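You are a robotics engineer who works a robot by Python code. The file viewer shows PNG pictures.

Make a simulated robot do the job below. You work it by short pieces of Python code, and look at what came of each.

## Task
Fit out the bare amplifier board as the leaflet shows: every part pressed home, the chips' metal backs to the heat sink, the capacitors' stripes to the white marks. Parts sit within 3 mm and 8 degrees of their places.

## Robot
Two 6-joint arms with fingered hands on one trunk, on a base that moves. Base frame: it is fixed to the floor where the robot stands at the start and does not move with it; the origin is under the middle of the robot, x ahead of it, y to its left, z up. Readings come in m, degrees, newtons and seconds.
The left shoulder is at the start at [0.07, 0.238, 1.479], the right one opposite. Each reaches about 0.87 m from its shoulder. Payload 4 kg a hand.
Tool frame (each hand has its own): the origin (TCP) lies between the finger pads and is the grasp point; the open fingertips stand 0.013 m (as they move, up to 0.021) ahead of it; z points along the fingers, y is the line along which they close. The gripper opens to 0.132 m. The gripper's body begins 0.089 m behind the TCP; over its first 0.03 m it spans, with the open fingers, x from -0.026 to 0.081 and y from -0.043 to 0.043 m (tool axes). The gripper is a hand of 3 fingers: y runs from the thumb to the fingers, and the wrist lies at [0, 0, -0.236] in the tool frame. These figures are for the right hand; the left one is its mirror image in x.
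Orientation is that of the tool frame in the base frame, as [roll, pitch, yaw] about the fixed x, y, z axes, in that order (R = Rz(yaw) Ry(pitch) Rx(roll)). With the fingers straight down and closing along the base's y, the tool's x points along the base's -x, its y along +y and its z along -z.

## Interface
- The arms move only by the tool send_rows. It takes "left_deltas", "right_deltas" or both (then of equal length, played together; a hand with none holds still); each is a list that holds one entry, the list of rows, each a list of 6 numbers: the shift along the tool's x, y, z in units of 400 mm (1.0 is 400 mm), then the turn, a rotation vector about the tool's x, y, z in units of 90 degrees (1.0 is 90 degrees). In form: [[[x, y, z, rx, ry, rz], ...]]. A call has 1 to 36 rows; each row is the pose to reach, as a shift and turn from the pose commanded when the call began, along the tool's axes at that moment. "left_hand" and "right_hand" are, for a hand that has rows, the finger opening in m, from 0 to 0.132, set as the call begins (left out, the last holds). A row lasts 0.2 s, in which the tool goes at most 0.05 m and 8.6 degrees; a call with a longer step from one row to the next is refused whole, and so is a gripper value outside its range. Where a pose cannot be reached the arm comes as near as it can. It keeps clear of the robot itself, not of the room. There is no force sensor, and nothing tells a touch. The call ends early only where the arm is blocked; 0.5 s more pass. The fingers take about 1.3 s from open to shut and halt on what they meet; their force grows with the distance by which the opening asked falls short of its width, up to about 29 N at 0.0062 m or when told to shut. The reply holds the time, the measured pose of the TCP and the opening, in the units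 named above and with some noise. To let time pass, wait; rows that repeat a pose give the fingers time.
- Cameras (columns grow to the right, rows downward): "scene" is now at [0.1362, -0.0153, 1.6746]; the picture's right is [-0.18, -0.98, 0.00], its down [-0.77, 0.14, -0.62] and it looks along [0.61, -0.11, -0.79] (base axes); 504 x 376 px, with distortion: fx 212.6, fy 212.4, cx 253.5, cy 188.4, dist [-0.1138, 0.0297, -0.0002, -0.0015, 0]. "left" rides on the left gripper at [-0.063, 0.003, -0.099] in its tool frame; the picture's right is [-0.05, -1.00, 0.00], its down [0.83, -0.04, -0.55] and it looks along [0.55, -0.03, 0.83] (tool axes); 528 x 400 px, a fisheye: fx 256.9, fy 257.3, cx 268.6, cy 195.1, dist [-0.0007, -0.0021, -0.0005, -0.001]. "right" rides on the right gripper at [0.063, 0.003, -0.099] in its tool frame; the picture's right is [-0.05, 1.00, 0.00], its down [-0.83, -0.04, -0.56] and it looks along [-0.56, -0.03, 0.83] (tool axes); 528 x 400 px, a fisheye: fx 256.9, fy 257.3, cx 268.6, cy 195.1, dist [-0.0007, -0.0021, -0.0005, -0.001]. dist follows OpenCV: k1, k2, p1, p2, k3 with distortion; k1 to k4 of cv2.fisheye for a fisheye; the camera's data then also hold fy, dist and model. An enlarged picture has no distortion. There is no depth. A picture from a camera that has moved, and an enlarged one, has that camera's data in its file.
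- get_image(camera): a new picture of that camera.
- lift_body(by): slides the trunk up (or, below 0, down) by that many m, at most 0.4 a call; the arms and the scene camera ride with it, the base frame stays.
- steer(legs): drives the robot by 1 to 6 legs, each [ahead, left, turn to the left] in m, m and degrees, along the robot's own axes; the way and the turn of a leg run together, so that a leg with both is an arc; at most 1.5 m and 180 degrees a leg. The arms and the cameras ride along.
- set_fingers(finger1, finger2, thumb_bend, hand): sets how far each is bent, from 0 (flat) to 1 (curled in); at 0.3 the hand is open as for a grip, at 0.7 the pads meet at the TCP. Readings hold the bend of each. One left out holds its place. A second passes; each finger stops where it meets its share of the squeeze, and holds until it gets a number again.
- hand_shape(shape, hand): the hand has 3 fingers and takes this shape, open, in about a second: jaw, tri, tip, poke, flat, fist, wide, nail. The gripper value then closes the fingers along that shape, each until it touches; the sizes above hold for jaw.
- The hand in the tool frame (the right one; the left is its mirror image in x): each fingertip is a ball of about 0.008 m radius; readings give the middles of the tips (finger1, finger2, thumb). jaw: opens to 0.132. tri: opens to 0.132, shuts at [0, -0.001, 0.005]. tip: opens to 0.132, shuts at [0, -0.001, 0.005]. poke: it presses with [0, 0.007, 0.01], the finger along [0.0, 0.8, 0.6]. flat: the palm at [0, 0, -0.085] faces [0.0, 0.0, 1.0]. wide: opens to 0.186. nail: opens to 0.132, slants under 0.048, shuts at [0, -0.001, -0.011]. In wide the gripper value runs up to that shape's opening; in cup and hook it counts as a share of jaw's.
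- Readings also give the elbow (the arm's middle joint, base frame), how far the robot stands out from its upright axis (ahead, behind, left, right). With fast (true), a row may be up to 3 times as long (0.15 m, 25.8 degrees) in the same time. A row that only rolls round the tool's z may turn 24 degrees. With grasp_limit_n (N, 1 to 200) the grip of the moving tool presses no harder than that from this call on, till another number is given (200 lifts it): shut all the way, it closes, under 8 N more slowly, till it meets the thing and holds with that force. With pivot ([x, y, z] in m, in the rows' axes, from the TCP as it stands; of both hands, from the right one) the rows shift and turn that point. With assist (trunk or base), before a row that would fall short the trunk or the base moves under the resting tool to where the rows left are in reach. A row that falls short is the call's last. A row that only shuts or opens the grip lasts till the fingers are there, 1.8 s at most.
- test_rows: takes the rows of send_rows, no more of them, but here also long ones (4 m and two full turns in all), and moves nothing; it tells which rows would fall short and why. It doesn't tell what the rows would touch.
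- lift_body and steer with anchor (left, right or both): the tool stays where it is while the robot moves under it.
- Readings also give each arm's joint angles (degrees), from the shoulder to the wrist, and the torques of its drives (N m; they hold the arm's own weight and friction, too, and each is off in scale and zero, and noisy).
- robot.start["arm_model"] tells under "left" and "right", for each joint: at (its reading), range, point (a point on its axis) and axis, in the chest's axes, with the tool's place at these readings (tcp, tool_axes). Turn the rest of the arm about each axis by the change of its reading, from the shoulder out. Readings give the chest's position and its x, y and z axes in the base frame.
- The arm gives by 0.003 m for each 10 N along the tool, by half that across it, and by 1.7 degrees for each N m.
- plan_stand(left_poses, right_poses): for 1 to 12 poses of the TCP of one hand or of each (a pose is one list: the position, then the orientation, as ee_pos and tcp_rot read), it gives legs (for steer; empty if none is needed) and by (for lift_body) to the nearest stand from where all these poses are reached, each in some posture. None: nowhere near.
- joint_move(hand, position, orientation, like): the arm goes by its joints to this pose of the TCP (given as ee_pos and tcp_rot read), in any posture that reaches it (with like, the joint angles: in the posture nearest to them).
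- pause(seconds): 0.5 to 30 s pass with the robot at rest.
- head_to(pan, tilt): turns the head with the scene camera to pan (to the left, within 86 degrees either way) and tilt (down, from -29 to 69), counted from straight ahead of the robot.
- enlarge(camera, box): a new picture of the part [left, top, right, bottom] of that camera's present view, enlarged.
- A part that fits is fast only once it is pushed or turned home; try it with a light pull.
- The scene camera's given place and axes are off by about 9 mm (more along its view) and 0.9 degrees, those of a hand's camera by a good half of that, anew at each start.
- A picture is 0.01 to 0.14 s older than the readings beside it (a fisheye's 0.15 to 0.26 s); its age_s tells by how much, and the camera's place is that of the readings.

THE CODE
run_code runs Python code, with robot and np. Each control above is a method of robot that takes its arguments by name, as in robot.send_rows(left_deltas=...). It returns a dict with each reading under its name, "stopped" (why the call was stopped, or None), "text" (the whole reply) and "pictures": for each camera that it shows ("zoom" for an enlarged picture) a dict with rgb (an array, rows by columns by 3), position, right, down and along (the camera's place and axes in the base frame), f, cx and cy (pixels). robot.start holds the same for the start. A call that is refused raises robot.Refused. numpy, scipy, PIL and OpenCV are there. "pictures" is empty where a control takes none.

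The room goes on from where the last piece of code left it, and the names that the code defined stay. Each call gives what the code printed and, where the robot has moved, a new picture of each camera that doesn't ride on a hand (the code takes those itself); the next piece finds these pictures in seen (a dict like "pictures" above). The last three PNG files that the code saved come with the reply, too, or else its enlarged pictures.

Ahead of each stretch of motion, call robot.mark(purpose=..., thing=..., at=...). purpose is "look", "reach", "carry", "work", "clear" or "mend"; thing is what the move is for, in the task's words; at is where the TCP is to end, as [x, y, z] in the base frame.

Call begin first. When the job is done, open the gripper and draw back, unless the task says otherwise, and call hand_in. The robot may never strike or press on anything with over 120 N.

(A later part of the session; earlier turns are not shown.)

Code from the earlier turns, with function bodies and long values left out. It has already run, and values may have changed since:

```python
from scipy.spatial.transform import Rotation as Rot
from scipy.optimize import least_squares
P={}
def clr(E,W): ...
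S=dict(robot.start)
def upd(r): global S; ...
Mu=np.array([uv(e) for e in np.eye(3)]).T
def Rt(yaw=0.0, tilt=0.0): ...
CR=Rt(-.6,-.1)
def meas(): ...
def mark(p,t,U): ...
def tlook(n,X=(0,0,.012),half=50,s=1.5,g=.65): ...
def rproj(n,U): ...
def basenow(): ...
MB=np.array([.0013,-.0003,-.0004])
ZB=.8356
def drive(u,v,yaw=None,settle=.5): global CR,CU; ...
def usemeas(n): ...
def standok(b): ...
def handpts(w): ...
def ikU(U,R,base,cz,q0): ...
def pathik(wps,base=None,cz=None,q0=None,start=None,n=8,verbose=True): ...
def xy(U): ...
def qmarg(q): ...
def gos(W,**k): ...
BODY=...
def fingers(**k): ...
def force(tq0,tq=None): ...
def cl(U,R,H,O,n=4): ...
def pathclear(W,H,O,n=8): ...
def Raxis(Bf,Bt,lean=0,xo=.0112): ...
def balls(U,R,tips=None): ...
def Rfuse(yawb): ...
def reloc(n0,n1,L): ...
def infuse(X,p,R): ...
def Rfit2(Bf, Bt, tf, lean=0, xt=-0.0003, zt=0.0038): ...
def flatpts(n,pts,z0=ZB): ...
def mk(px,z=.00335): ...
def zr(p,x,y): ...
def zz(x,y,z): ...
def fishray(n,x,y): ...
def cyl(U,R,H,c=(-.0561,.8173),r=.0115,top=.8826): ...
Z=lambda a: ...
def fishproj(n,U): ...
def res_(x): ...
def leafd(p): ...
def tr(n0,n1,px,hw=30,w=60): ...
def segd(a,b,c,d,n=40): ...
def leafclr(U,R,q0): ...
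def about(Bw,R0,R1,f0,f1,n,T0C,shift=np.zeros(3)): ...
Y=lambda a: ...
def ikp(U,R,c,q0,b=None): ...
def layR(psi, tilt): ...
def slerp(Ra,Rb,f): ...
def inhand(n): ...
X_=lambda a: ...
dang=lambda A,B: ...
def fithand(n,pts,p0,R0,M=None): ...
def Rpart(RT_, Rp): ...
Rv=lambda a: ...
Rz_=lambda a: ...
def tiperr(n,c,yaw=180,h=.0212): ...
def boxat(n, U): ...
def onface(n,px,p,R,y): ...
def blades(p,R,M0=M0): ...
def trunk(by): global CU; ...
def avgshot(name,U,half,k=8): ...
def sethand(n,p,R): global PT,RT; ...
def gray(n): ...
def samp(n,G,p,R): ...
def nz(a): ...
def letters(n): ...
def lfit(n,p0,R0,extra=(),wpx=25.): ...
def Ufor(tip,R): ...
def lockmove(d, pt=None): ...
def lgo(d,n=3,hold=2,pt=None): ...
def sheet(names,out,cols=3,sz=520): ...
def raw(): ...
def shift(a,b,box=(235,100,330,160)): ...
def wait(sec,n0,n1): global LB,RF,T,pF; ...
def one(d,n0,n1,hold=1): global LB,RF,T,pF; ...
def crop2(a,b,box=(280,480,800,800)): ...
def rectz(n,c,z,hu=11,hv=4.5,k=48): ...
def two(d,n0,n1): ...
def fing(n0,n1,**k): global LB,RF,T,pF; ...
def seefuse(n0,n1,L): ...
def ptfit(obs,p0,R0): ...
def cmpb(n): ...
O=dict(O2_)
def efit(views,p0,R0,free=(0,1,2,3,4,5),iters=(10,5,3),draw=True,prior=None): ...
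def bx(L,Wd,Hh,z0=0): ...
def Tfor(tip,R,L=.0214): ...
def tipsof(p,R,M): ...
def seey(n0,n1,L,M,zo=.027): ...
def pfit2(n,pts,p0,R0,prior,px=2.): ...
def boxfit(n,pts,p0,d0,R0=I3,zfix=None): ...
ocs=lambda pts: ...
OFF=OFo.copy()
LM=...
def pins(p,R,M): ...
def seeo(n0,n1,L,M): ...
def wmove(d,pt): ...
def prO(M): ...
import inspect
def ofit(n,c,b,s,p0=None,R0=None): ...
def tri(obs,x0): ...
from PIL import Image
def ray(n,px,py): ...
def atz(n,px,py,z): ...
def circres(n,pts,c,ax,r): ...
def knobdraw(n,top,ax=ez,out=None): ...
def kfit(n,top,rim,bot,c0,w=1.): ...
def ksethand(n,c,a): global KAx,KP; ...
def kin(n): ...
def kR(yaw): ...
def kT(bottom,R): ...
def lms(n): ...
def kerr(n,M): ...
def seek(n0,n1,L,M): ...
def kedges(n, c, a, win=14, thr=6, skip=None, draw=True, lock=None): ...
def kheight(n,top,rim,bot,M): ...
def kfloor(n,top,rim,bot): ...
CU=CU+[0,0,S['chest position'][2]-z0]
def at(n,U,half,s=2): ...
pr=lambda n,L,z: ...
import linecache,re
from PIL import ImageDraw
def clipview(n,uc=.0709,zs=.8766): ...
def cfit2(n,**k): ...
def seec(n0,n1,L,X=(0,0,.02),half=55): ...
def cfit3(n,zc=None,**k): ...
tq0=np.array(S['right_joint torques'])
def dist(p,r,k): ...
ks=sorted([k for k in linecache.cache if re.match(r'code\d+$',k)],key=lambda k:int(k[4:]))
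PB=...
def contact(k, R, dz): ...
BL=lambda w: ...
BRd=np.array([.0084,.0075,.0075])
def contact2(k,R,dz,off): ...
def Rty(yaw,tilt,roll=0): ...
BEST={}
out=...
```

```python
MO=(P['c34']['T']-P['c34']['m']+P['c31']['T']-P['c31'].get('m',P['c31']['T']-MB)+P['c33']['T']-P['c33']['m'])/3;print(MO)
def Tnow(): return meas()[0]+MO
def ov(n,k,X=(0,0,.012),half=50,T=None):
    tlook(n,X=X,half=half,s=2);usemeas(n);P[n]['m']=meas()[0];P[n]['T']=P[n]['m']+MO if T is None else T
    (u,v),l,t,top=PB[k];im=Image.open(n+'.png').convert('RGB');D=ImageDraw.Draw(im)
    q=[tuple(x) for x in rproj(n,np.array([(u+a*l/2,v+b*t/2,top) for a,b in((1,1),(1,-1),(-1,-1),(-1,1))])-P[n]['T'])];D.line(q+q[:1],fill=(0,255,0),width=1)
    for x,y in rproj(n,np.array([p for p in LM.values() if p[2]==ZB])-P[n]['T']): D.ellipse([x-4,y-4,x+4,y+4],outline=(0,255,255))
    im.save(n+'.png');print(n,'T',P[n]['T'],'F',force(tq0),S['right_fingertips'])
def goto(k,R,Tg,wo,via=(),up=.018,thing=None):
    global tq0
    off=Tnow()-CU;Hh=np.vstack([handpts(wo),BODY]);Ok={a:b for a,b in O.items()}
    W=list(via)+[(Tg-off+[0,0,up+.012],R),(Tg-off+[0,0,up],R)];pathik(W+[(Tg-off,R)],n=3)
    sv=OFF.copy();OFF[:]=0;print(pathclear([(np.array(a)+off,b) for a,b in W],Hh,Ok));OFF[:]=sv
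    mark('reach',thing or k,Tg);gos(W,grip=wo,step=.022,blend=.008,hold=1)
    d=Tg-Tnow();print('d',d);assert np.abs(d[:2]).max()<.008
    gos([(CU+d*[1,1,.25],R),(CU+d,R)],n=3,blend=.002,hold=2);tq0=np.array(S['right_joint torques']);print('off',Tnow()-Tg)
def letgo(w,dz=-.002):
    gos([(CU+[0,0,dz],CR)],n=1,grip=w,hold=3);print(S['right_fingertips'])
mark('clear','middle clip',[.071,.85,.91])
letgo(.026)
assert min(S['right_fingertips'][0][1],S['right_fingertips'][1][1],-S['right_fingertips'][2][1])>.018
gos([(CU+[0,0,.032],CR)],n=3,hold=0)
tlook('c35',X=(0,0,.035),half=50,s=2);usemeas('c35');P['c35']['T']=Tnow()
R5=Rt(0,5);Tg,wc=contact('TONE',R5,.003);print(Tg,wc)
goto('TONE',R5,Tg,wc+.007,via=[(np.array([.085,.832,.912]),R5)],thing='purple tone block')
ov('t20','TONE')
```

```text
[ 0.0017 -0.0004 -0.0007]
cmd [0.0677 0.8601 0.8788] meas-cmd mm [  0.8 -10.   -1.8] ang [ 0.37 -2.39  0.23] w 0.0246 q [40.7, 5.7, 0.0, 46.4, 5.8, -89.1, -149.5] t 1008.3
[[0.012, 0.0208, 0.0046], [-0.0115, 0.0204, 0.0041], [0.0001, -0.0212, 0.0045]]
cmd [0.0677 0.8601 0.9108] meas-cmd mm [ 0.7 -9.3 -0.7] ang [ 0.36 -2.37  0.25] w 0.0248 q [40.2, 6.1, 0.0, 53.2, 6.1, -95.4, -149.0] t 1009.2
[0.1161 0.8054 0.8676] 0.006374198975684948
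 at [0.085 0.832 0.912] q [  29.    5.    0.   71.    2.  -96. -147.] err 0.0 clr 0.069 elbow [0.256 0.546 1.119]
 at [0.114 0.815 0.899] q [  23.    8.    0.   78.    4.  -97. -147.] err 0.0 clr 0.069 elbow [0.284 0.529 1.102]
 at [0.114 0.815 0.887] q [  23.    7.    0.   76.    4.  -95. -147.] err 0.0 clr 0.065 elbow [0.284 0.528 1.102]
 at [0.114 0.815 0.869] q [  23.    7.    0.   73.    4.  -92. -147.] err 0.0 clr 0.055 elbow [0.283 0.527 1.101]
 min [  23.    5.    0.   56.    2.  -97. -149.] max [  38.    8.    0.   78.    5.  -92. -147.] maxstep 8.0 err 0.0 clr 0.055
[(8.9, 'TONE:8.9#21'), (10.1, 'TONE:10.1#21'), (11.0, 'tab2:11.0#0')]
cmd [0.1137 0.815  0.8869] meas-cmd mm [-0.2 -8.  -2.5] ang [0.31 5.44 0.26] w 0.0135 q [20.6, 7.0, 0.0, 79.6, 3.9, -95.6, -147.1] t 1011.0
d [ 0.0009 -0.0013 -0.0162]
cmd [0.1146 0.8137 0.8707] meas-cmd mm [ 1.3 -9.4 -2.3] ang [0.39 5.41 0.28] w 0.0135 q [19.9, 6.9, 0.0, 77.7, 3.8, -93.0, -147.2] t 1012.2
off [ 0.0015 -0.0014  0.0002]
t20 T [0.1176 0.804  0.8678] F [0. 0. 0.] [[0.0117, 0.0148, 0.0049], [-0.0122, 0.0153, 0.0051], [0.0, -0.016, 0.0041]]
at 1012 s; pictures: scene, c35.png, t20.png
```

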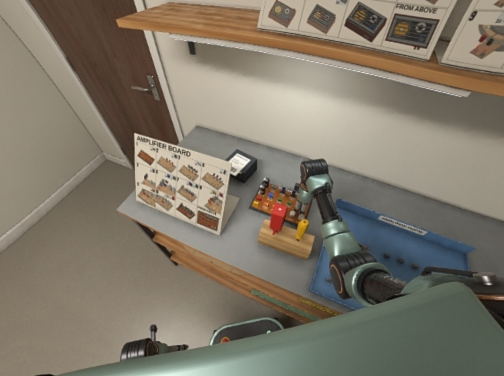

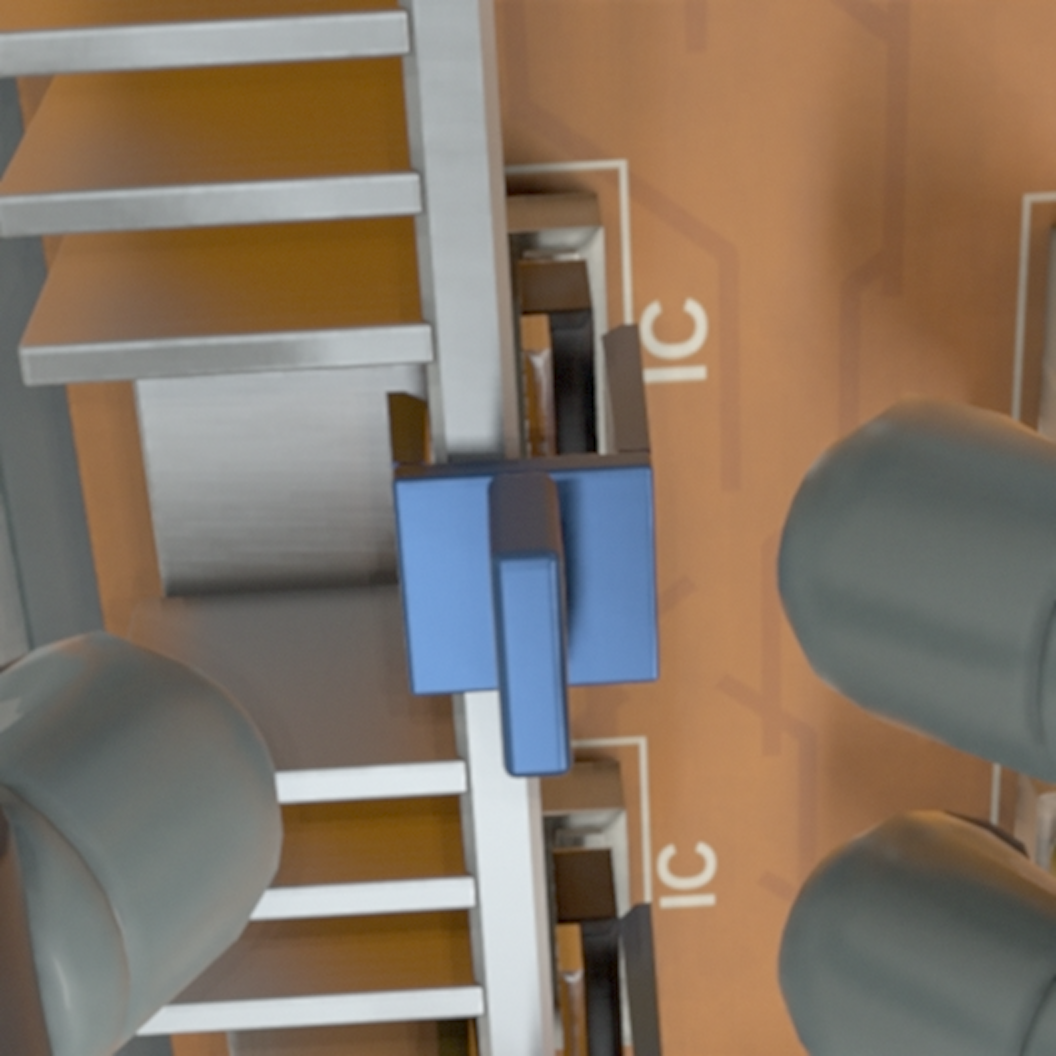

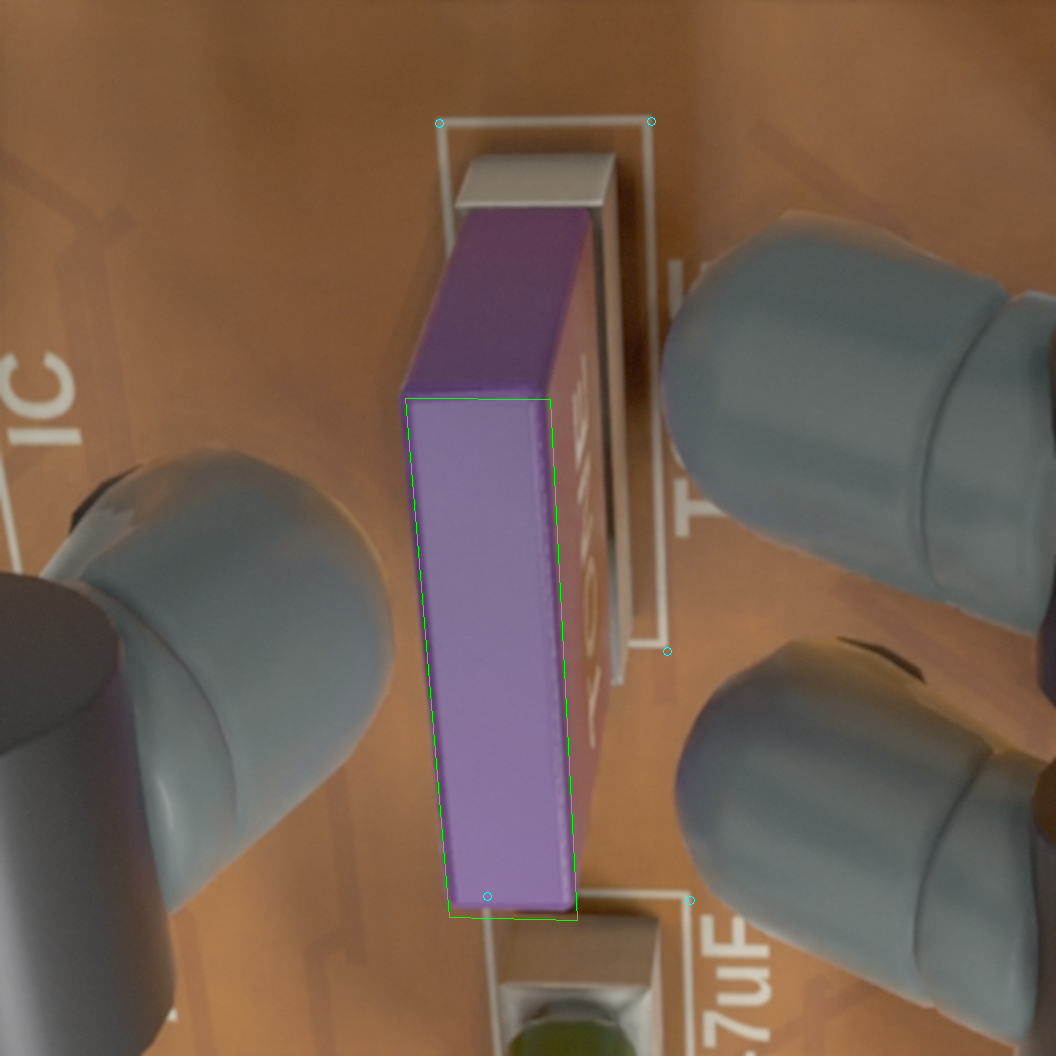

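```python
def nums(w,sq=.0013): return dict(f=.70-(w/2-sq)/.165,t=.70-(.0085+w/2-sq-.0087)/.169)
def trypull(k,n,w,two=False,dz=.003,sq=.0013):
    b=nums(w,sq);mark('work',k,Tnow()+[0,0,dz])
    fingers(**({'finger1':b['f'],'thumb_bend':b['t']} if two else {'finger1':b['f'],'finger2':b['f'],'thumb_bend':b['t']}))
    upd(robot.pause(seconds=.5));ov(n+'a',k)
    gos([(CU+[0,0,dz],CR)],n=2,hold=2);ov(n+'b',k);print('rose',(P[n+'b']['m']-P[n+'a']['m'])*1000)
gos([(CU+[-.0008,.0013,-.002],CR)],n=1,hold=1)
trypull('TONE','t21',wc)
```

```text
cmd [0.1138 0.815  0.8687] meas-cmd mm [ 0.9 -9.3 -1.6] ang [0.36 5.37 0.25] w 0.0135 q [20.1, 6.8, 0.0, 77.0, 3.7, -92.5, -147.2] t 1012.7
tips [[0.0117, 0.0115, 0.0045], [-0.012, 0.0113, 0.0054], [0.0007, -0.0113, 0.0041]] [0.68, 0.68, 0.69] w 0.0102 t 1014.0
t21a T [0.1164 0.8057 0.8664] F [ 1.3 -2.1  1.3] [[0.0117, 0.0115, 0.0045], [-0.0119, 0.0124, 0.0046], [0.0008, -0.0105, 0.0042]]
cmd [0.1138 0.815  0.8717] meas-cmd mm [ 0.6 -7.5 -2.6] ang [0.28 5.46 0.29] w 0.0105 q [20.3, 7.0, 0.0, 77.2, 3.8, -92.8, -147.3] t 1015.8
t21b T [0.116  0.8071 0.8685] F [ 0.6 -0.7  0.3] [[0.0122, 0.0117, 0.0063], [-0.0119, 0.0124, 0.0046], [-0.0004, -0.01, 0.0043]]
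rose [-0.3669  1.3953  2.1667]
at 1016 s; pictures: scene, t21a.png, t21b.png
```

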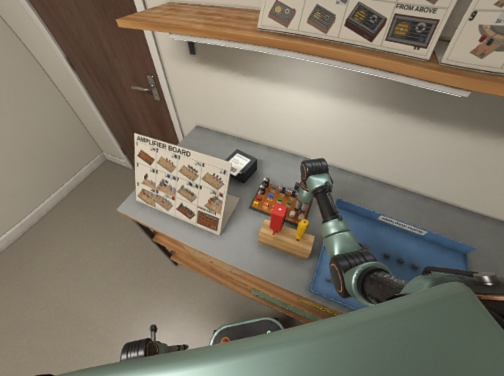

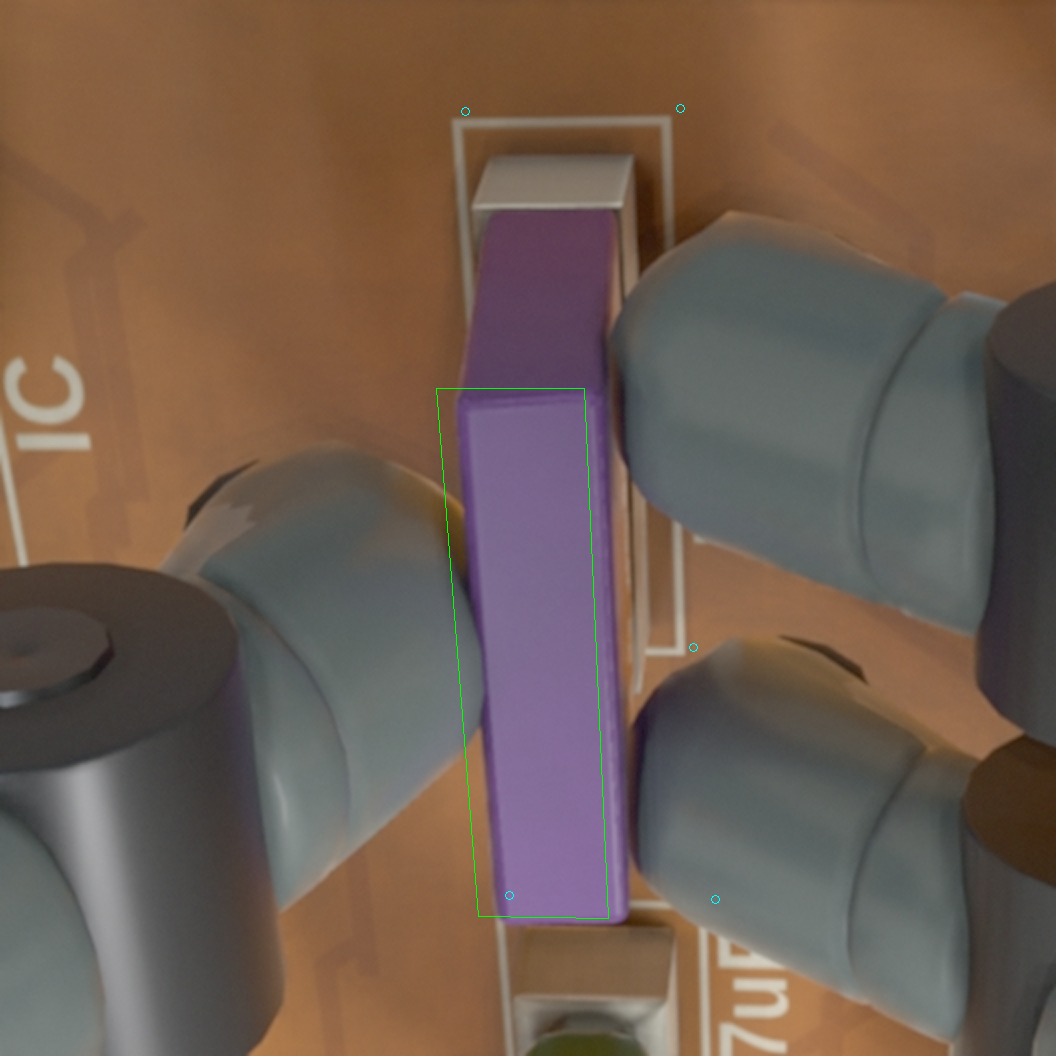

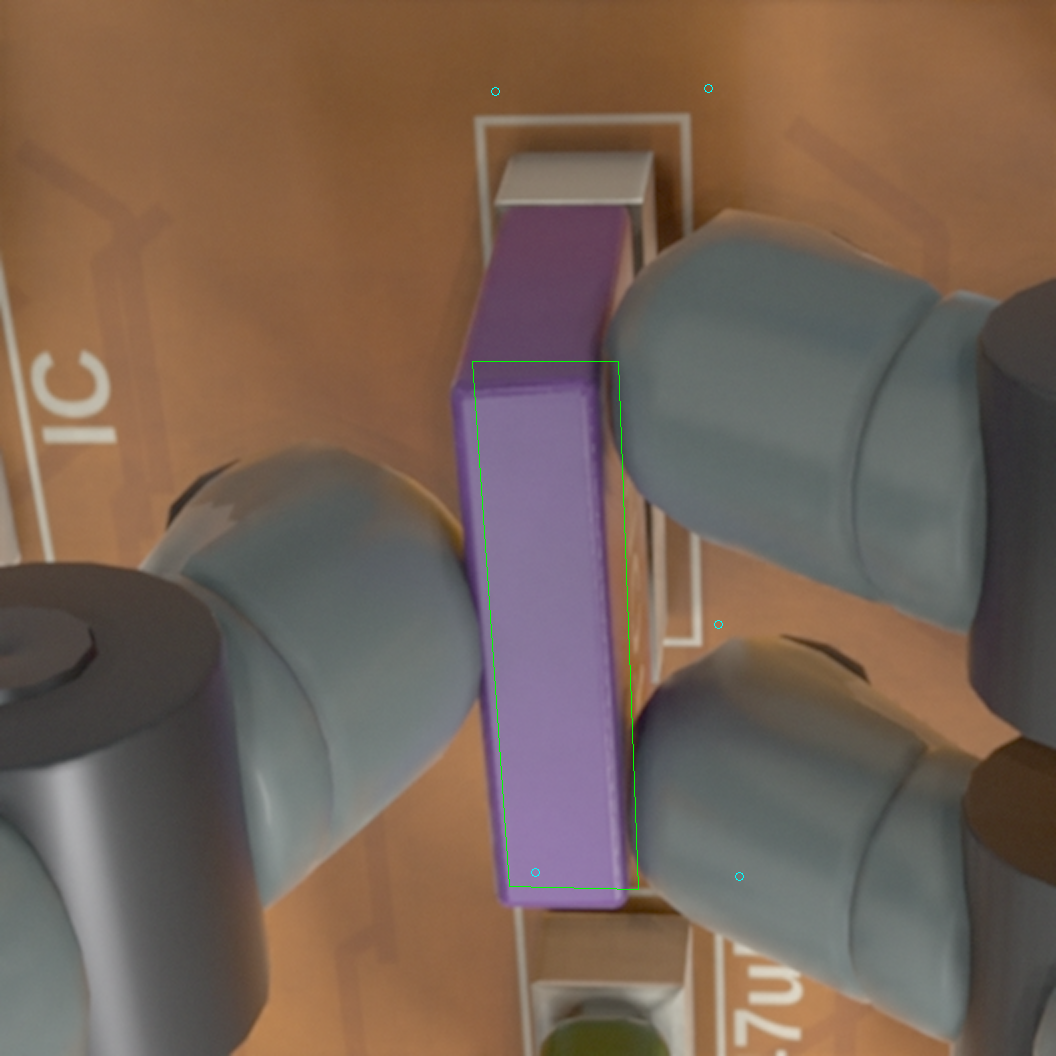

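```python
import inspect
ims=[Image.open(n+'.png') for n in ('t20','t21a','t21b')]
print([i.size for i in ims])
for n,i in zip(('c1','c2','c3'),ims): i.save(n+'.png')
```

```text
[(1056, 1056), (1056, 1056), (1056, 1056)]
at 1016 s; pictures: c1.png, c2.png, c3.png
```

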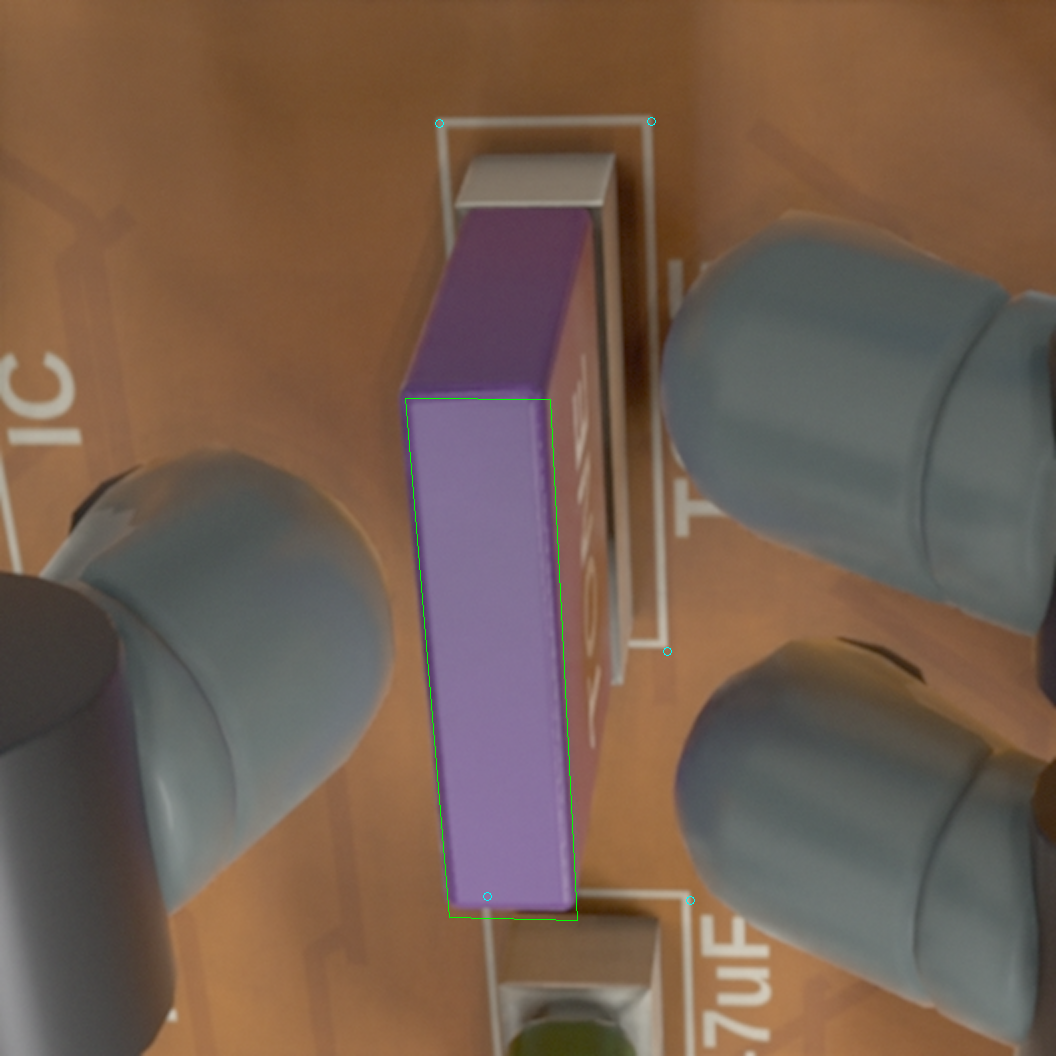

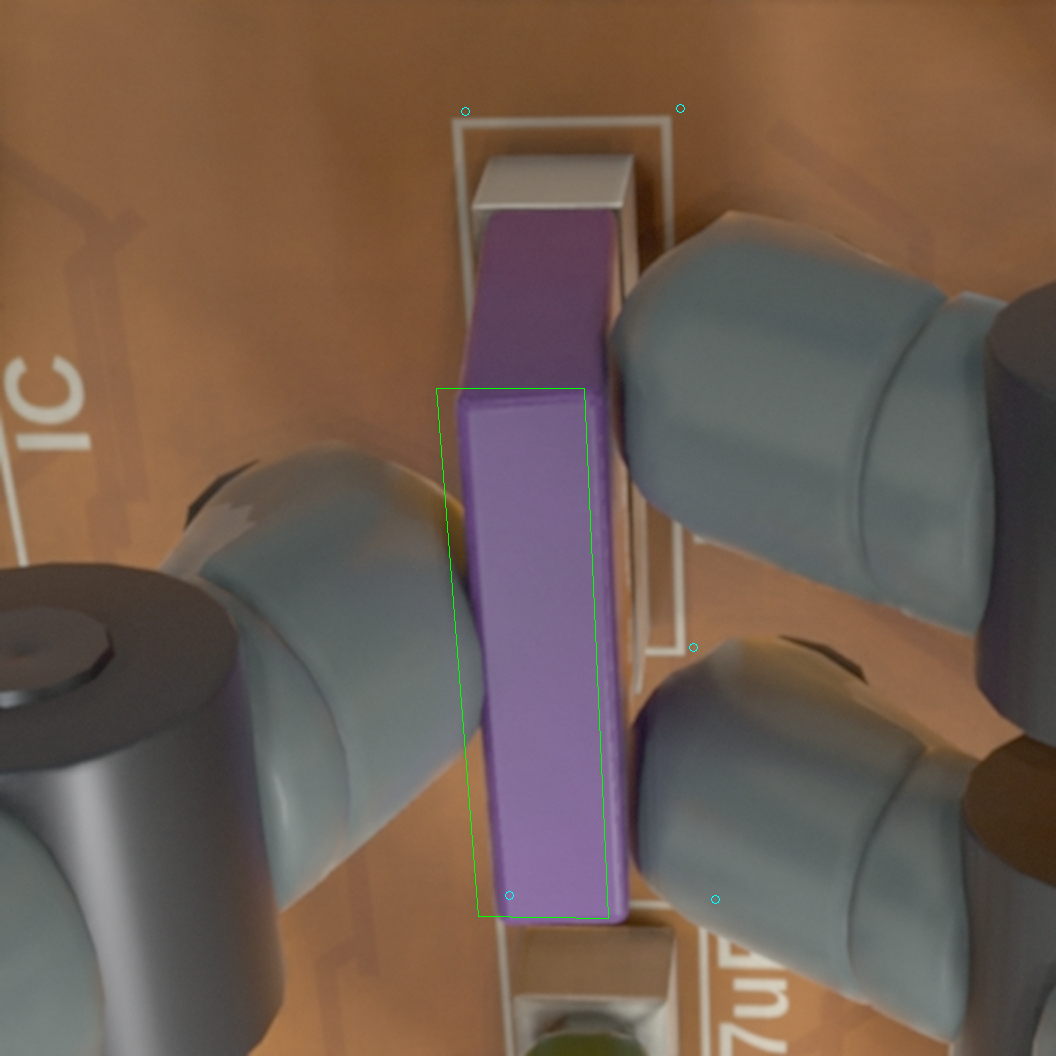

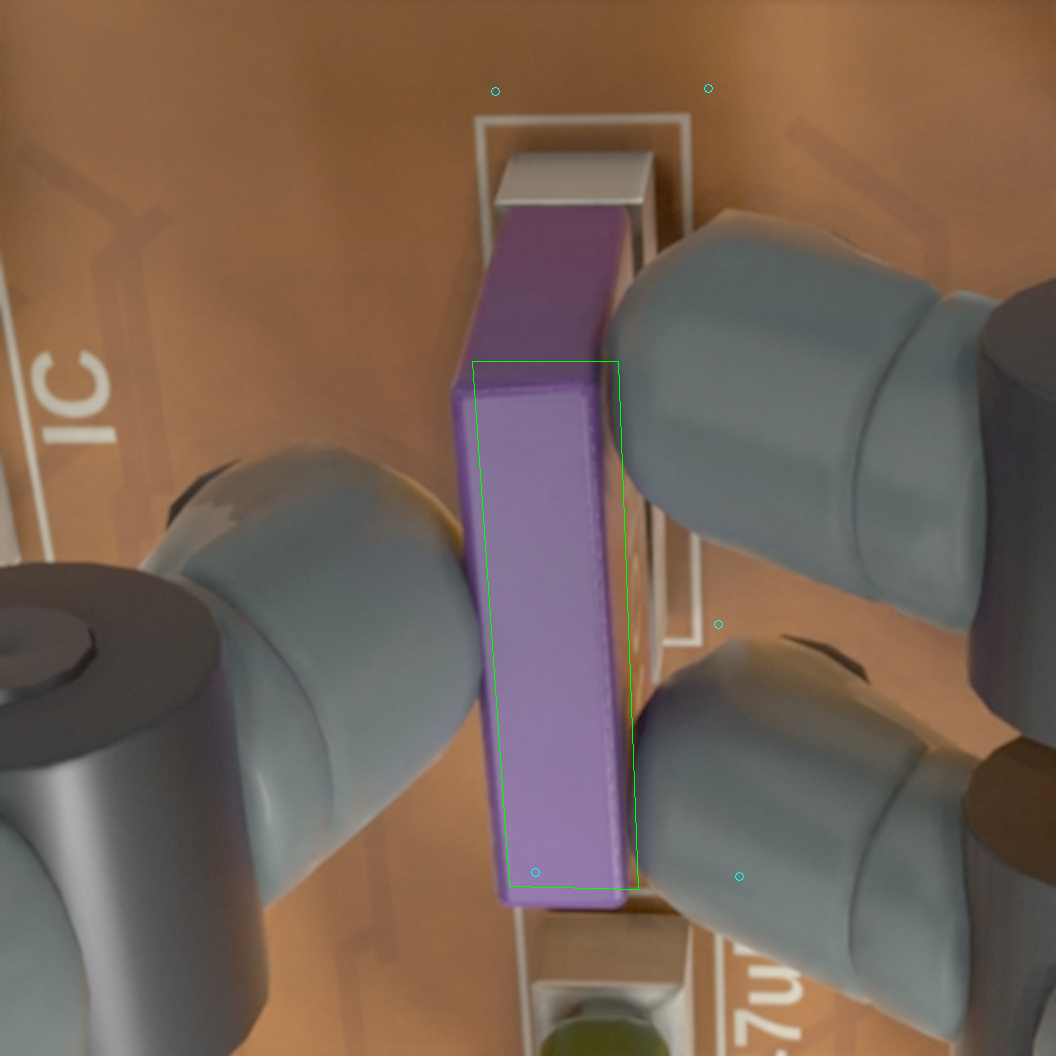

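```python
mark('work','tone block',Tnow()+[0,0,.003])
gos([(CU+[0,0,.003],CR)],n=2,hold=2);ov('t22','TONE')
print((P['t22']['m']-P['t21a']['m'])*1000, S.get('right_bend'), [k for k in S.keys()])
```

```text
cmd [0.1138 0.815  0.8747] meas-cmd mm [ 1.4 -8.6 -2.8] ang [0.34 5.44 0.25] w 0.0109 q [20.3, 7.0, 0.0, 77.7, 3.9, -93.3, -147.2] t 1017.1
t22 T [0.1169 0.806  0.8713] F [ 1.3 -0.1  1.3] [[0.0127, 0.0116, 0.0058], [-0.0124, 0.0109, 0.0045], [-0.0004, -0.01, 0.0043]]
[0.4711 0.3159 4.9618] [0.68, 0.68, 0.68] ['stopped', 'text', 'clock', 'left_ee_pos', 'left_tcp_rot', 'left_gripper_width', 'left_shape', 'left_bend', 'left_fingertips', 'left_joint angles', 'left_joint torques', 'left_elbow', 'right_ee_pos', 'right_tcp_rot', 'right_gripper_width', 'right_shape', 'right_bend', 'right_fingertips', 'right_joint angles', 'right_joint torques', 'right_elbow', "right joints allow a turn about the tool's z of", 'trunk travel left (down, up)', 'robot x, y, heading', 'stands out', 'chest position', 'chest axes', 'head pan, tilt', 'pictures']
at 1017 s; pictures: scene, t22.png
```

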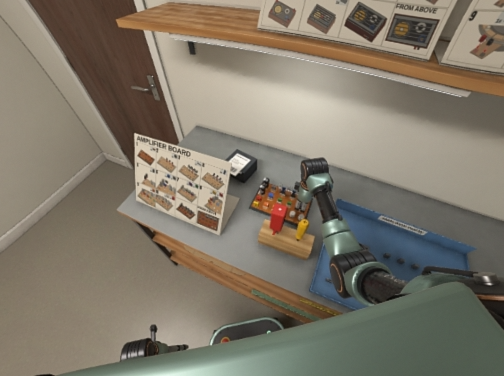

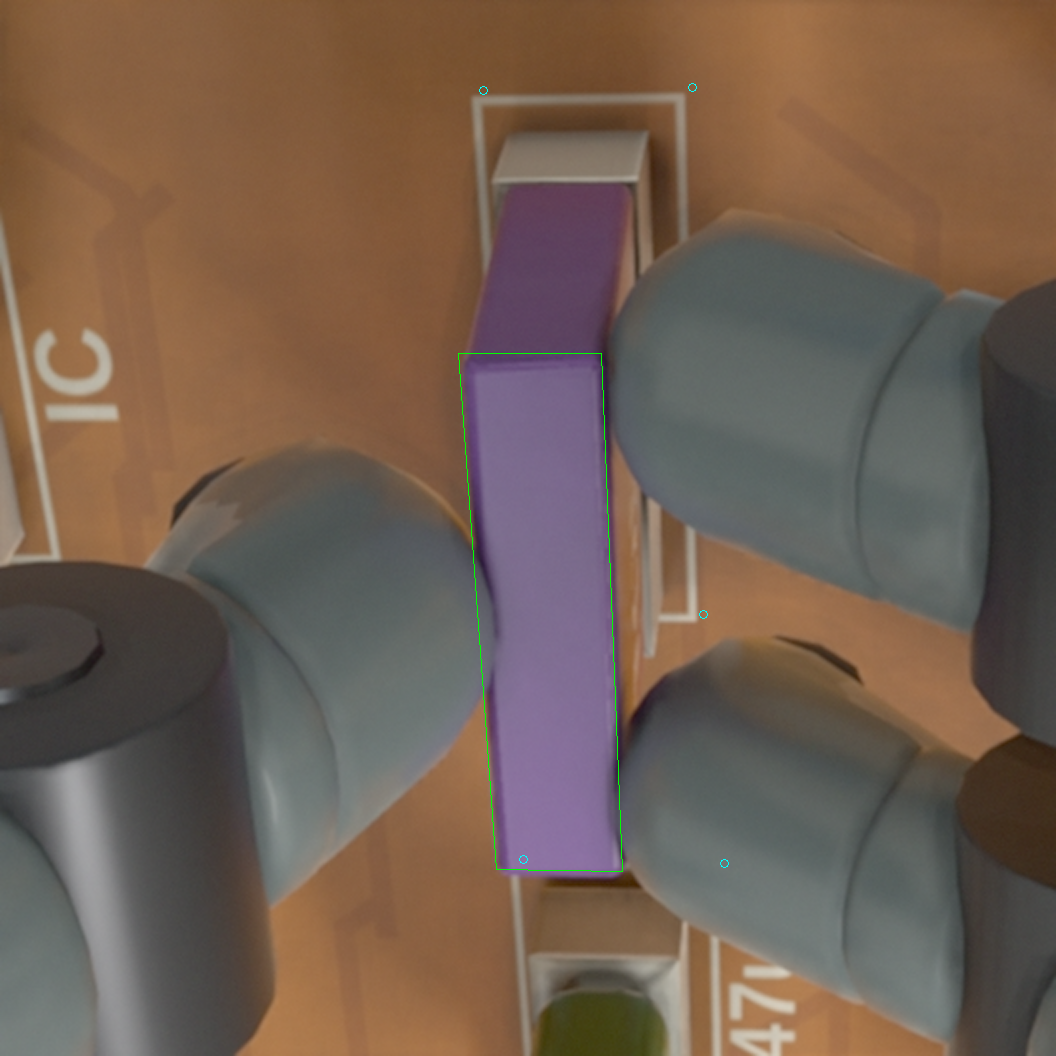

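```python
print(PB); print(BEST); print(basenow(), S['chest position'])
```

```text
{'TONE': ((0.1161, 0.8056), 0.0297, 0.0068, 0.8671), 'F2': ((0.068, 0.8057), 0.017, 0.008, 0.86), 'F1': ((0.0263, 0.8056), 0.017, 0.008, 0.86), 'RL': ((-0.0163, 0.8114), 0.0195, 0.0149, 0.86), 'O2': ((0.0206, 0.761), 0.01775, 0.013, 0.8603), 'O1': ((-0.0175, 0.761), 0.01775, 0.013, 0.8603), 'A3': ((-0.0578, 0.7791), 0.019, 0.0065, 0.858), 'A1': ((-0.0577, 0.7489), 0.019, 0.0065, 0.858)}
{'F2': (np.float64(0.0028761416334084425), np.float64(4.7), 'F1', -44, 5, 10, 0.003, array([0.0675, 0.8097, 0.8621]), np.float64(0.0054), np.float64(1.3)), 'F1': (np.float64(0.003548898817287586), np.float64(5.2), 'RL', -36, 5, 10, 0.003, array([0.0253, 0.8089, 0.8618]), np.float64(0.0045), np.float64(1.5)), 'A3': (np.float64(0.000295261643828538), np.float64(2.0), 'A1', -44, 0, 10, 0.003, array([-0.0584,  0.7835,  0.8606]), np.float64(0.0031), np.float64(0.0)), 'A1': (np.float64(0.001551845046909626), np.float64(2.1), 'A3', -44, 5, 0, 0, array([-0.0622,  0.7529,  0.8588]), np.float64(0.0033), np.float64(3.1))}
[ 0.1823  0.1876 35.    ] [0.2293, -0.1246, 1.3822]
at 1017 s; pictures: none, as the robot has not moved
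```

```python
G={}
G['F2']=(Rty(-36,0,10),)+tuple(contact2('F2',Rty(-36,0,10),.003,0)[:2])
G['F1']=(Rty(-36,5,10),)+tuple(contact2('F1',Rty(-36,5,10),.003,0)[:2])
for k in('RL','O2','O1'): G[k]=(Rt(0,0),)+tuple(contact(k,Rt(0,0),.004))
G['A3']=(Rty(-44,0,10),BEST['A3'][7],BEST['A3'][8]);G['A1']=(Rty(-44,5,0),BEST['A1'][7],BEST['A1'][8])
for k,g in G.items(): print(k,g[1],round(g[2],4))
q0=np.array(S['right_joint angles'],float)
for b,cz_ in [((.1823,.1876,35),1.382),((.10,.17,28),1.382),((.10,.17,28),1.445),((.13,.18,35),1.445),((.13,.18,35),1.41),((.1,.18,35),1.42)]:
    print(b,cz_,standok(np.array(b)))
    q=q0.copy()
    for k,g in G.items():
        q,e,E,W=ikU(g[1],g[0],np.array(b),cz_,q);print('  ',k,q.round(0),round(e,1),round(clr(E,W),3),round(qmarg(q),1))
```

```text
F2 [0.0639 0.8095 0.8625] 0.0043
F1 [0.0223 0.8089 0.8618] 0.0045
RL [-0.0163  0.8118  0.8605] 0.014
O2 [0.0206 0.7615 0.8608] 0.0117
O1 [-0.0175  0.7615  0.8608] 0.0117
A3 [-0.0584  0.7835  0.8606] 0.0031
A1 [-0.0622  0.7529  0.8588] 0.0033
(0.1823, 0.1876, 35) 1.382 False
   F2 [  26.    7.    0.   66.   15.  -87. -112.] 0.0 0.054 27.8
   F1 [  27.    1.    0.   64.    6.  -82. -109.] 0.0 0.035 24.1
   RL [  46.   -4.    0.   33.   -3.  -80. -142.] 0.0 0.06 18.3
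   O2 [  28.   -5.    0.   64.   -4.  -92. -143.] 0.0 0.022 18.2
   O1 [  34.   -8.    0.   54.   -6.  -88. -140.] 0.0 0.029 15.2
   A3 [ 39.  -6.   0.  45.   3. -78. -98.] 0.0 0.038 17.0
   A1 [ 36. -13.   0.  48. -14. -82. -92.] 0.0 0.035 9.9
(0.1, 0.17, 28) 1.382 True
   F2 [  28.    8.    0.   63.   16.  -87. -120.] 0.0 0.05 27.8
   F1 [  28.    2.    0.   63.    9.  -83. -117.] 0.0 0.028 25.4
   RL [  44.   -4.    0.   36.   -3.  -81. -149.] 0.0 0.054 19.2
   O2 [  27.   -4.    0.   65.   -3.  -93. -151.] 0.0 0.02 19.4
   O1 [  32.   -7.    0.   58.   -6.  -90. -148.] 0.0 0.026 15.9
   A3 [  37.   -6.    0.   49.    4.  -81. -105.] 0.0 0.033 17.5
   A1 [  32.  -13.    0.   55.  -14.  -84. -100.] 0.0 0.032 10.2
(0.1, 0.17, 28) 1.445 True
   F2 [  31.    7.    0.   46.   16.  -74. -123.] 0.0 0.073 29.9
   F1 [  31.    2.    0.   47.    9.  -69. -119.] 0.0 0.05 25.1
   RL [  52.   -3.    0.   11.   -2.  -61. -148.] 10.9 0.084 -4.3
   O2 [  55.   -3.    0.    2.   -2.  -62. -149.] 24.5 0.072 -13.0
   O1 [  55.   -6.    0.    2.   -4.  -60. -145.] 12.4 0.071 -13.0
   A3 [  55.   -5.    0.    2.    7.  -52. -108.] 0.3 0.074 -13.0
   A1 [ 54. -11.   0.   2. -12. -55. -93.] 8.8 0.027 -13.0
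(0.13, 0.18, 35) 1.445 True
   F2 [  24.   11.    0.   57.   20.  -77. -117.] 0.0 0.074 34.5
   F1 [  25.    6.    0.   57.   12.  -72. -113.] 0.0 0.047 29.3
   RL [  46.    0.    0.   21.    0.  -67. -145.] 0.0 0.084 5.9
   O2 [  24.    1.    0.   58.    1.  -83. -145.] 0.0 0.038 23.7
   O1 [  30.   -3.    0.   49.   -2.  -79. -143.] 0.0 0.043 20.4
   A3 [  36.   -1.    0.   39.    8.  -69. -103.] 0.0 0.055 21.8
   A1 [ 32.  -8.   0.  45. -10. -74. -94.] 0.0 0.036 15.1
(0.13, 0.18, 35) 1.41 True
   F2 [  22.   12.    0.   65.   20.  -84. -115.] 0.0 0.063 31.5
   F1 [  23.    7.    0.   65.   12.  -79. -112.] 0.0 0.037 29.8
   RL [  39.    1.    0.   40.    0.  -80. -145.] 0.0 0.058 23.5
   O2 [  23.    1.    0.   66.    1.  -90. -145.] 0.0 0.026 23.8
   O1 [  28.   -3.    0.   59.   -2.  -87. -144.] 0.0 0.031 20.2
   A3 [  33.   -1.    0.   51.    7.  -78. -102.] 0.0 0.038 21.7
   A1 [ 30.  -9.   0.  55. -11. -81. -96.] 0.0 0.036 14.4
(0.1, 0.18, 35) 1.42 True
   F2 [  20.   16.    0.   66.   24.  -82. -116.] 0.0 0.065 32.7
   F1 [  20.   10.    0.   67.   15.  -78. -113.] 0.0 0.037 33.0
   RL [  35.    3.    0.   46.    3.  -81. -147.] 0.0 0.054 24.9
   O2 [  20.    4.    0.   69.    4.  -89. -146.] 0.0 0.026 25.6
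   O1 [  24.   -0.    0.   63.    0.  -87. -145.] 0.0 0.03 23.0
   A3 [  29.    1.    0.   55.   10.  -79. -103.] 0.0 0.037 24.4
   A1 [ 25.  -6.   0.  60.  -9. -82. -98.] 0.0 0.036 16.9
at 1017 s; pictures: none, as the robot has not moved
```

```python
out=[]
for cz_ in (1.382,1.42,1.445,1.48):
  for yy in (20,28,35,42):
    for u_ in (.06,.10,.14,.18):
      for v_ in (.17,.185,.20):
        b=np.array([u_,v_,yy])
        if not standok(b): continue
        q=q0.copy();cs=[];ms=[]
        for k,g in G.items():
            q,e,E,W=ikU(g[1],g[0],b,cz_,q);cs.append(clr(E,W));ms.append(qmarg(q) if e<1 else -99)
        if min(ms)>6: out.append((min(cs),min(ms),b,cz_,np.round(cs,3)))
out.sort(key=lambda t:-t[0])
for o in out[:12]: print(o)
```

```text
(np.float64(0.03590990173045084), np.float64(9.581963512814436), array([ 0.06,  0.17, 35.  ]), 1.48, array([0.077, 0.054, 0.086, 0.04 , 0.048, 0.059, 0.036]))
(np.float64(0.035909658655885184), np.float64(20.43306241257772), array([ 0.06 ,  0.185, 35.   ]), 1.48, array([0.076, 0.052, 0.077, 0.04 , 0.046, 0.055, 0.036]))
(np.float64(0.03590870662218571), np.float64(15.056200990982944), array([ 0.1 ,  0.17, 35.  ]), 1.445, array([0.072, 0.045, 0.075, 0.036, 0.041, 0.05 , 0.036]))
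(np.float64(0.03590806278221945), np.float64(23.566417769791002), array([ 0.06,  0.17, 42.  ]), 1.48, array([0.081, 0.055, 0.072, 0.041, 0.044, 0.053, 0.036]))
(np.float64(0.03590703163603045), np.float64(17.040141969729277), array([ 0.1 ,  0.17, 42.  ]), 1.48, array([0.082, 0.056, 0.081, 0.041, 0.047, 0.058, 0.036]))
(np.float64(0.035905981307372346), np.float64(20.170151190080645), array([ 0.14,  0.17, 42.  ]), 1.445, array([0.078, 0.049, 0.072, 0.037, 0.041, 0.05 , 0.036]))
(np.float64(0.034444495589514734), np.float64(13.424249420645843), array([ 0.06 ,  0.185, 28.   ]), 1.445, array([0.066, 0.041, 0.071, 0.034, 0.039, 0.048, 0.036]))
(np.float64(0.03438988372872226), np.float64(16.829191813528894), array([ 0.1  ,  0.185, 35.   ]), 1.445, array([0.071, 0.044, 0.067, 0.034, 0.038, 0.047, 0.036]))
(np.float64(0.03401976221217695), np.float64(25.103368402607305), array([ 0.1 ,  0.17, 42.  ]), 1.445, array([0.077, 0.047, 0.061, 0.034, 0.036, 0.044, 0.036]))
(np.float64(0.033426447507744664), np.float64(21.286005305686643), array([ 0.06,  0.17, 35.  ]), 1.445, array([0.069, 0.042, 0.063, 0.033, 0.037, 0.043, 0.036]))
(np.float64(0.03332077262636536), np.float64(25.38419926978247), array([ 0.06,  0.17, 42.  ]), 1.445, array([0.076, 0.046, 0.055, 0.033, 0.034, 0.04 , 0.036]))
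(np.float64(0.032373743354127724), np.float64(8.469099499501258), array([ 0.14,  0.17, 35.  ]), 1.42, array([0.07 , 0.042, 0.077, 0.032, 0.039, 0.049, 0.036]))
at 1017 s; pictures: none, as the robot has not moved
```

```python
print({k:np.round(v,3).tolist() if not isinstance(v,dict) else v for k,v in O.items()})
mark('clear','tone block',Tnow()+[0,0,.063])
gos([(CU+[0,0,.001],CR)],n=1,grip=.020,hold=2);ov('t23','TONE')
```

```text
{'sink': [[0.002, 0.849, 0.84], [0.14, 0.878, 0.875]], 'board': [[-0.076, 0.736, 0.8], [0.15, 0.885, 0.836]], 'clip1': [[0.019, 0.842, 0.85], [0.033, 0.857, 0.877]], 'tab1': [[0.019, 0.848, 0.87], [0.033, 0.851, 0.888]], 'chip1': [[0.015, 0.843, 0.835], [0.037, 0.85, 0.865]], 'clip2': [[0.064, 0.842, 0.85], [0.078, 0.857, 0.877]], 'tab2': [[0.064, 0.848, 0.87], [0.078, 0.851, 0.888]], 'chip2': [[0.06, 0.843, 0.835], [0.082, 0.85, 0.865]], 'clip3': [[0.109, 0.842, 0.85], [0.123, 0.857, 0.877]], 'tab3': [[0.109, 0.848, 0.87], [0.123, 0.851, 0.888]], 'chip3': [[0.105, 0.843, 0.835], [0.127, 0.85, 0.865]], 'red': [[0.036, 0.615, 0.8], [0.09, 0.67, 1.05]], 'yel': [[0.127, 0.632, 0.8], [0.163, 0.668, 1.02]], 'wood': [[0.008, 0.608, 0.8], [0.2, 0.684, 0.89]], 'C1': [[-0.068, 0.848, 0.8], [-0.045, 0.87, 0.882]], 'C2': [[-0.068, 0.806, 0.8], [-0.045, 0.829, 0.882]], 'BR': [[-0.031, 0.852, 0.8], [-0.009, 0.858, 0.862]], 'RL': [[-0.026, 0.804, 0.8], [-0.007, 0.819, 0.86]], 'F1': [[0.017, 0.801, 0.8], [0.035, 0.81, 0.86]], 'F2': [[0.059, 0.801, 0.8], [0.077, 0.81, 0.86]], 'TONE': [[0.101, 0.802, 0.8], [0.131, 0.809, 0.867]], 'A3': [[-0.068, 0.774, 0.8], [-0.047, 0.784, 0.858]], 'A1': [[-0.068, 0.744, 0.8], [-0.047, 0.754, 0.858]], 'O1': [[-0.028, 0.754, 0.8], [-0.008, 0.768, 0.861]], 'O2': [[0.01, 0.754, 0.8], [0.03, 0.768, 0.861]], 'potVOL': [[0.052,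 0.754, 0.8], [0.068, 0.77, 0.84]], 'VOL': [[0.05, 0.75, 0.8], [0.072, 0.772, 0.86]], 'potBASS': [[0.089, 0.754, 0.8], [0.105, 0.77, 0.84]], 'BASS': [[0.086, 0.75, 0.8], [0.108, 0.772, 0.86]], 'potTREB': [[0.124, 0.754, 0.8], [0.14, 0.77, 0.84]], 'TREB': [[0.122, 0.75, 0.8], [0.144, 0.772, 0.86]], 'leafA': [[-0.45, 0.56, 0.8], [-0.136, 0.66, 0.99]], 'leafB': [[-0.45, 0.64, 0.95], [-0.136, 0.715, 1.09]], 'ledge': [[-0.084, 0.729, 0.8], [0.16, 0.89, 0.828]]}
cmd [0.1138 0.815  0.8757] meas-cmd mm [ 0.5 -7.4 -2.2] ang [0.34 5.4  0.25] w 0.0206 q [20.5, 7.0, 0.0, 77.6, 3.8, -93.4, -147.2] t 1018.1
t23 T [0.116  0.8073 0.8729] F [ 0.8 -0.5  0.5] [[0.0121, 0.0184, 0.0051], [-0.0115, 0.0183, 0.0064], [0.0004, -0.0188, 0.0043]]
at 1018 s; pictures: scene, t23.png
```

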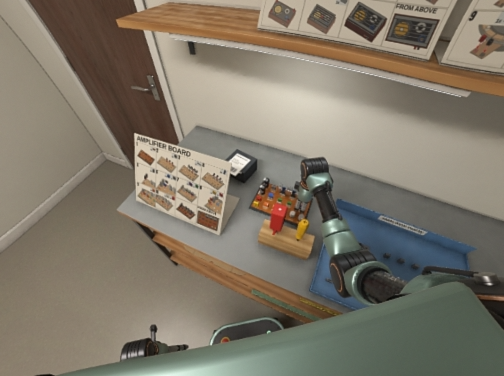

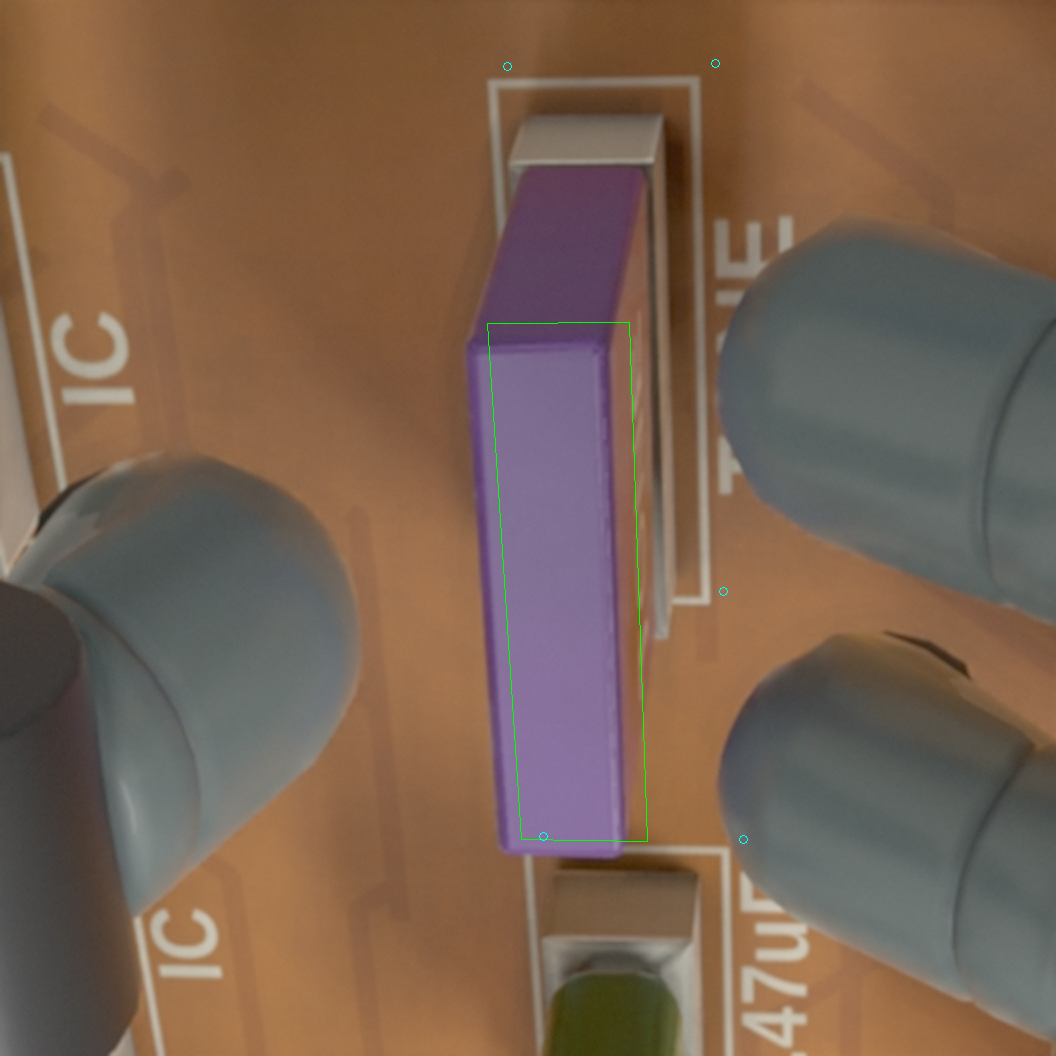

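```python
z0=S['chest position'][2];upd(robot.lift_body(by=.063));CU=CU+[0,0,S['chest position'][2]-z0];print(S['chest position'],S['stopped'],Tnow())
R_,Tg,w_=G['F2']
mark('reach','second fuse',Tg)
drive(.10,.17,35);print(S['stopped'],Tnow())
ov('t24','F2',X=(0,0,.06),half=90)
Hh=np.vstack([handpts(.016),BODY])
print(cl(Tg,R_,Hh,{a:b for a,b in O.items() if a!='F2'},3))
```

```text
[0.23, -0.1254, 1.4441] None [0.1165 0.8072 0.9357]
base [ 0.0955  0.1705 34.9   ] cmd [0.0281 0.798  0.9376] meas-cmd mm [ 1.1 -9.1 -1. ] ang [0.33 5.51 0.18] w 0.0208 q [20.3, 7.0, 0.0, 78.2, 3.9, -93.8, -147.2] t 1021.1
None [0.0308 0.7885 0.936 ]
t24 T [0.0308 0.7885 0.936 ] F [ 2.9 -0.6  1.3] [[0.0121, 0.0184, 0.0051], [-0.0115, 0.0183, 0.0064], [0.0004, -0.0188, 0.0043]]
clip2:1.3#8 F1:1.3#43 VOL:4.8#24
at 1021 s; pictures: scene, t24.png
```

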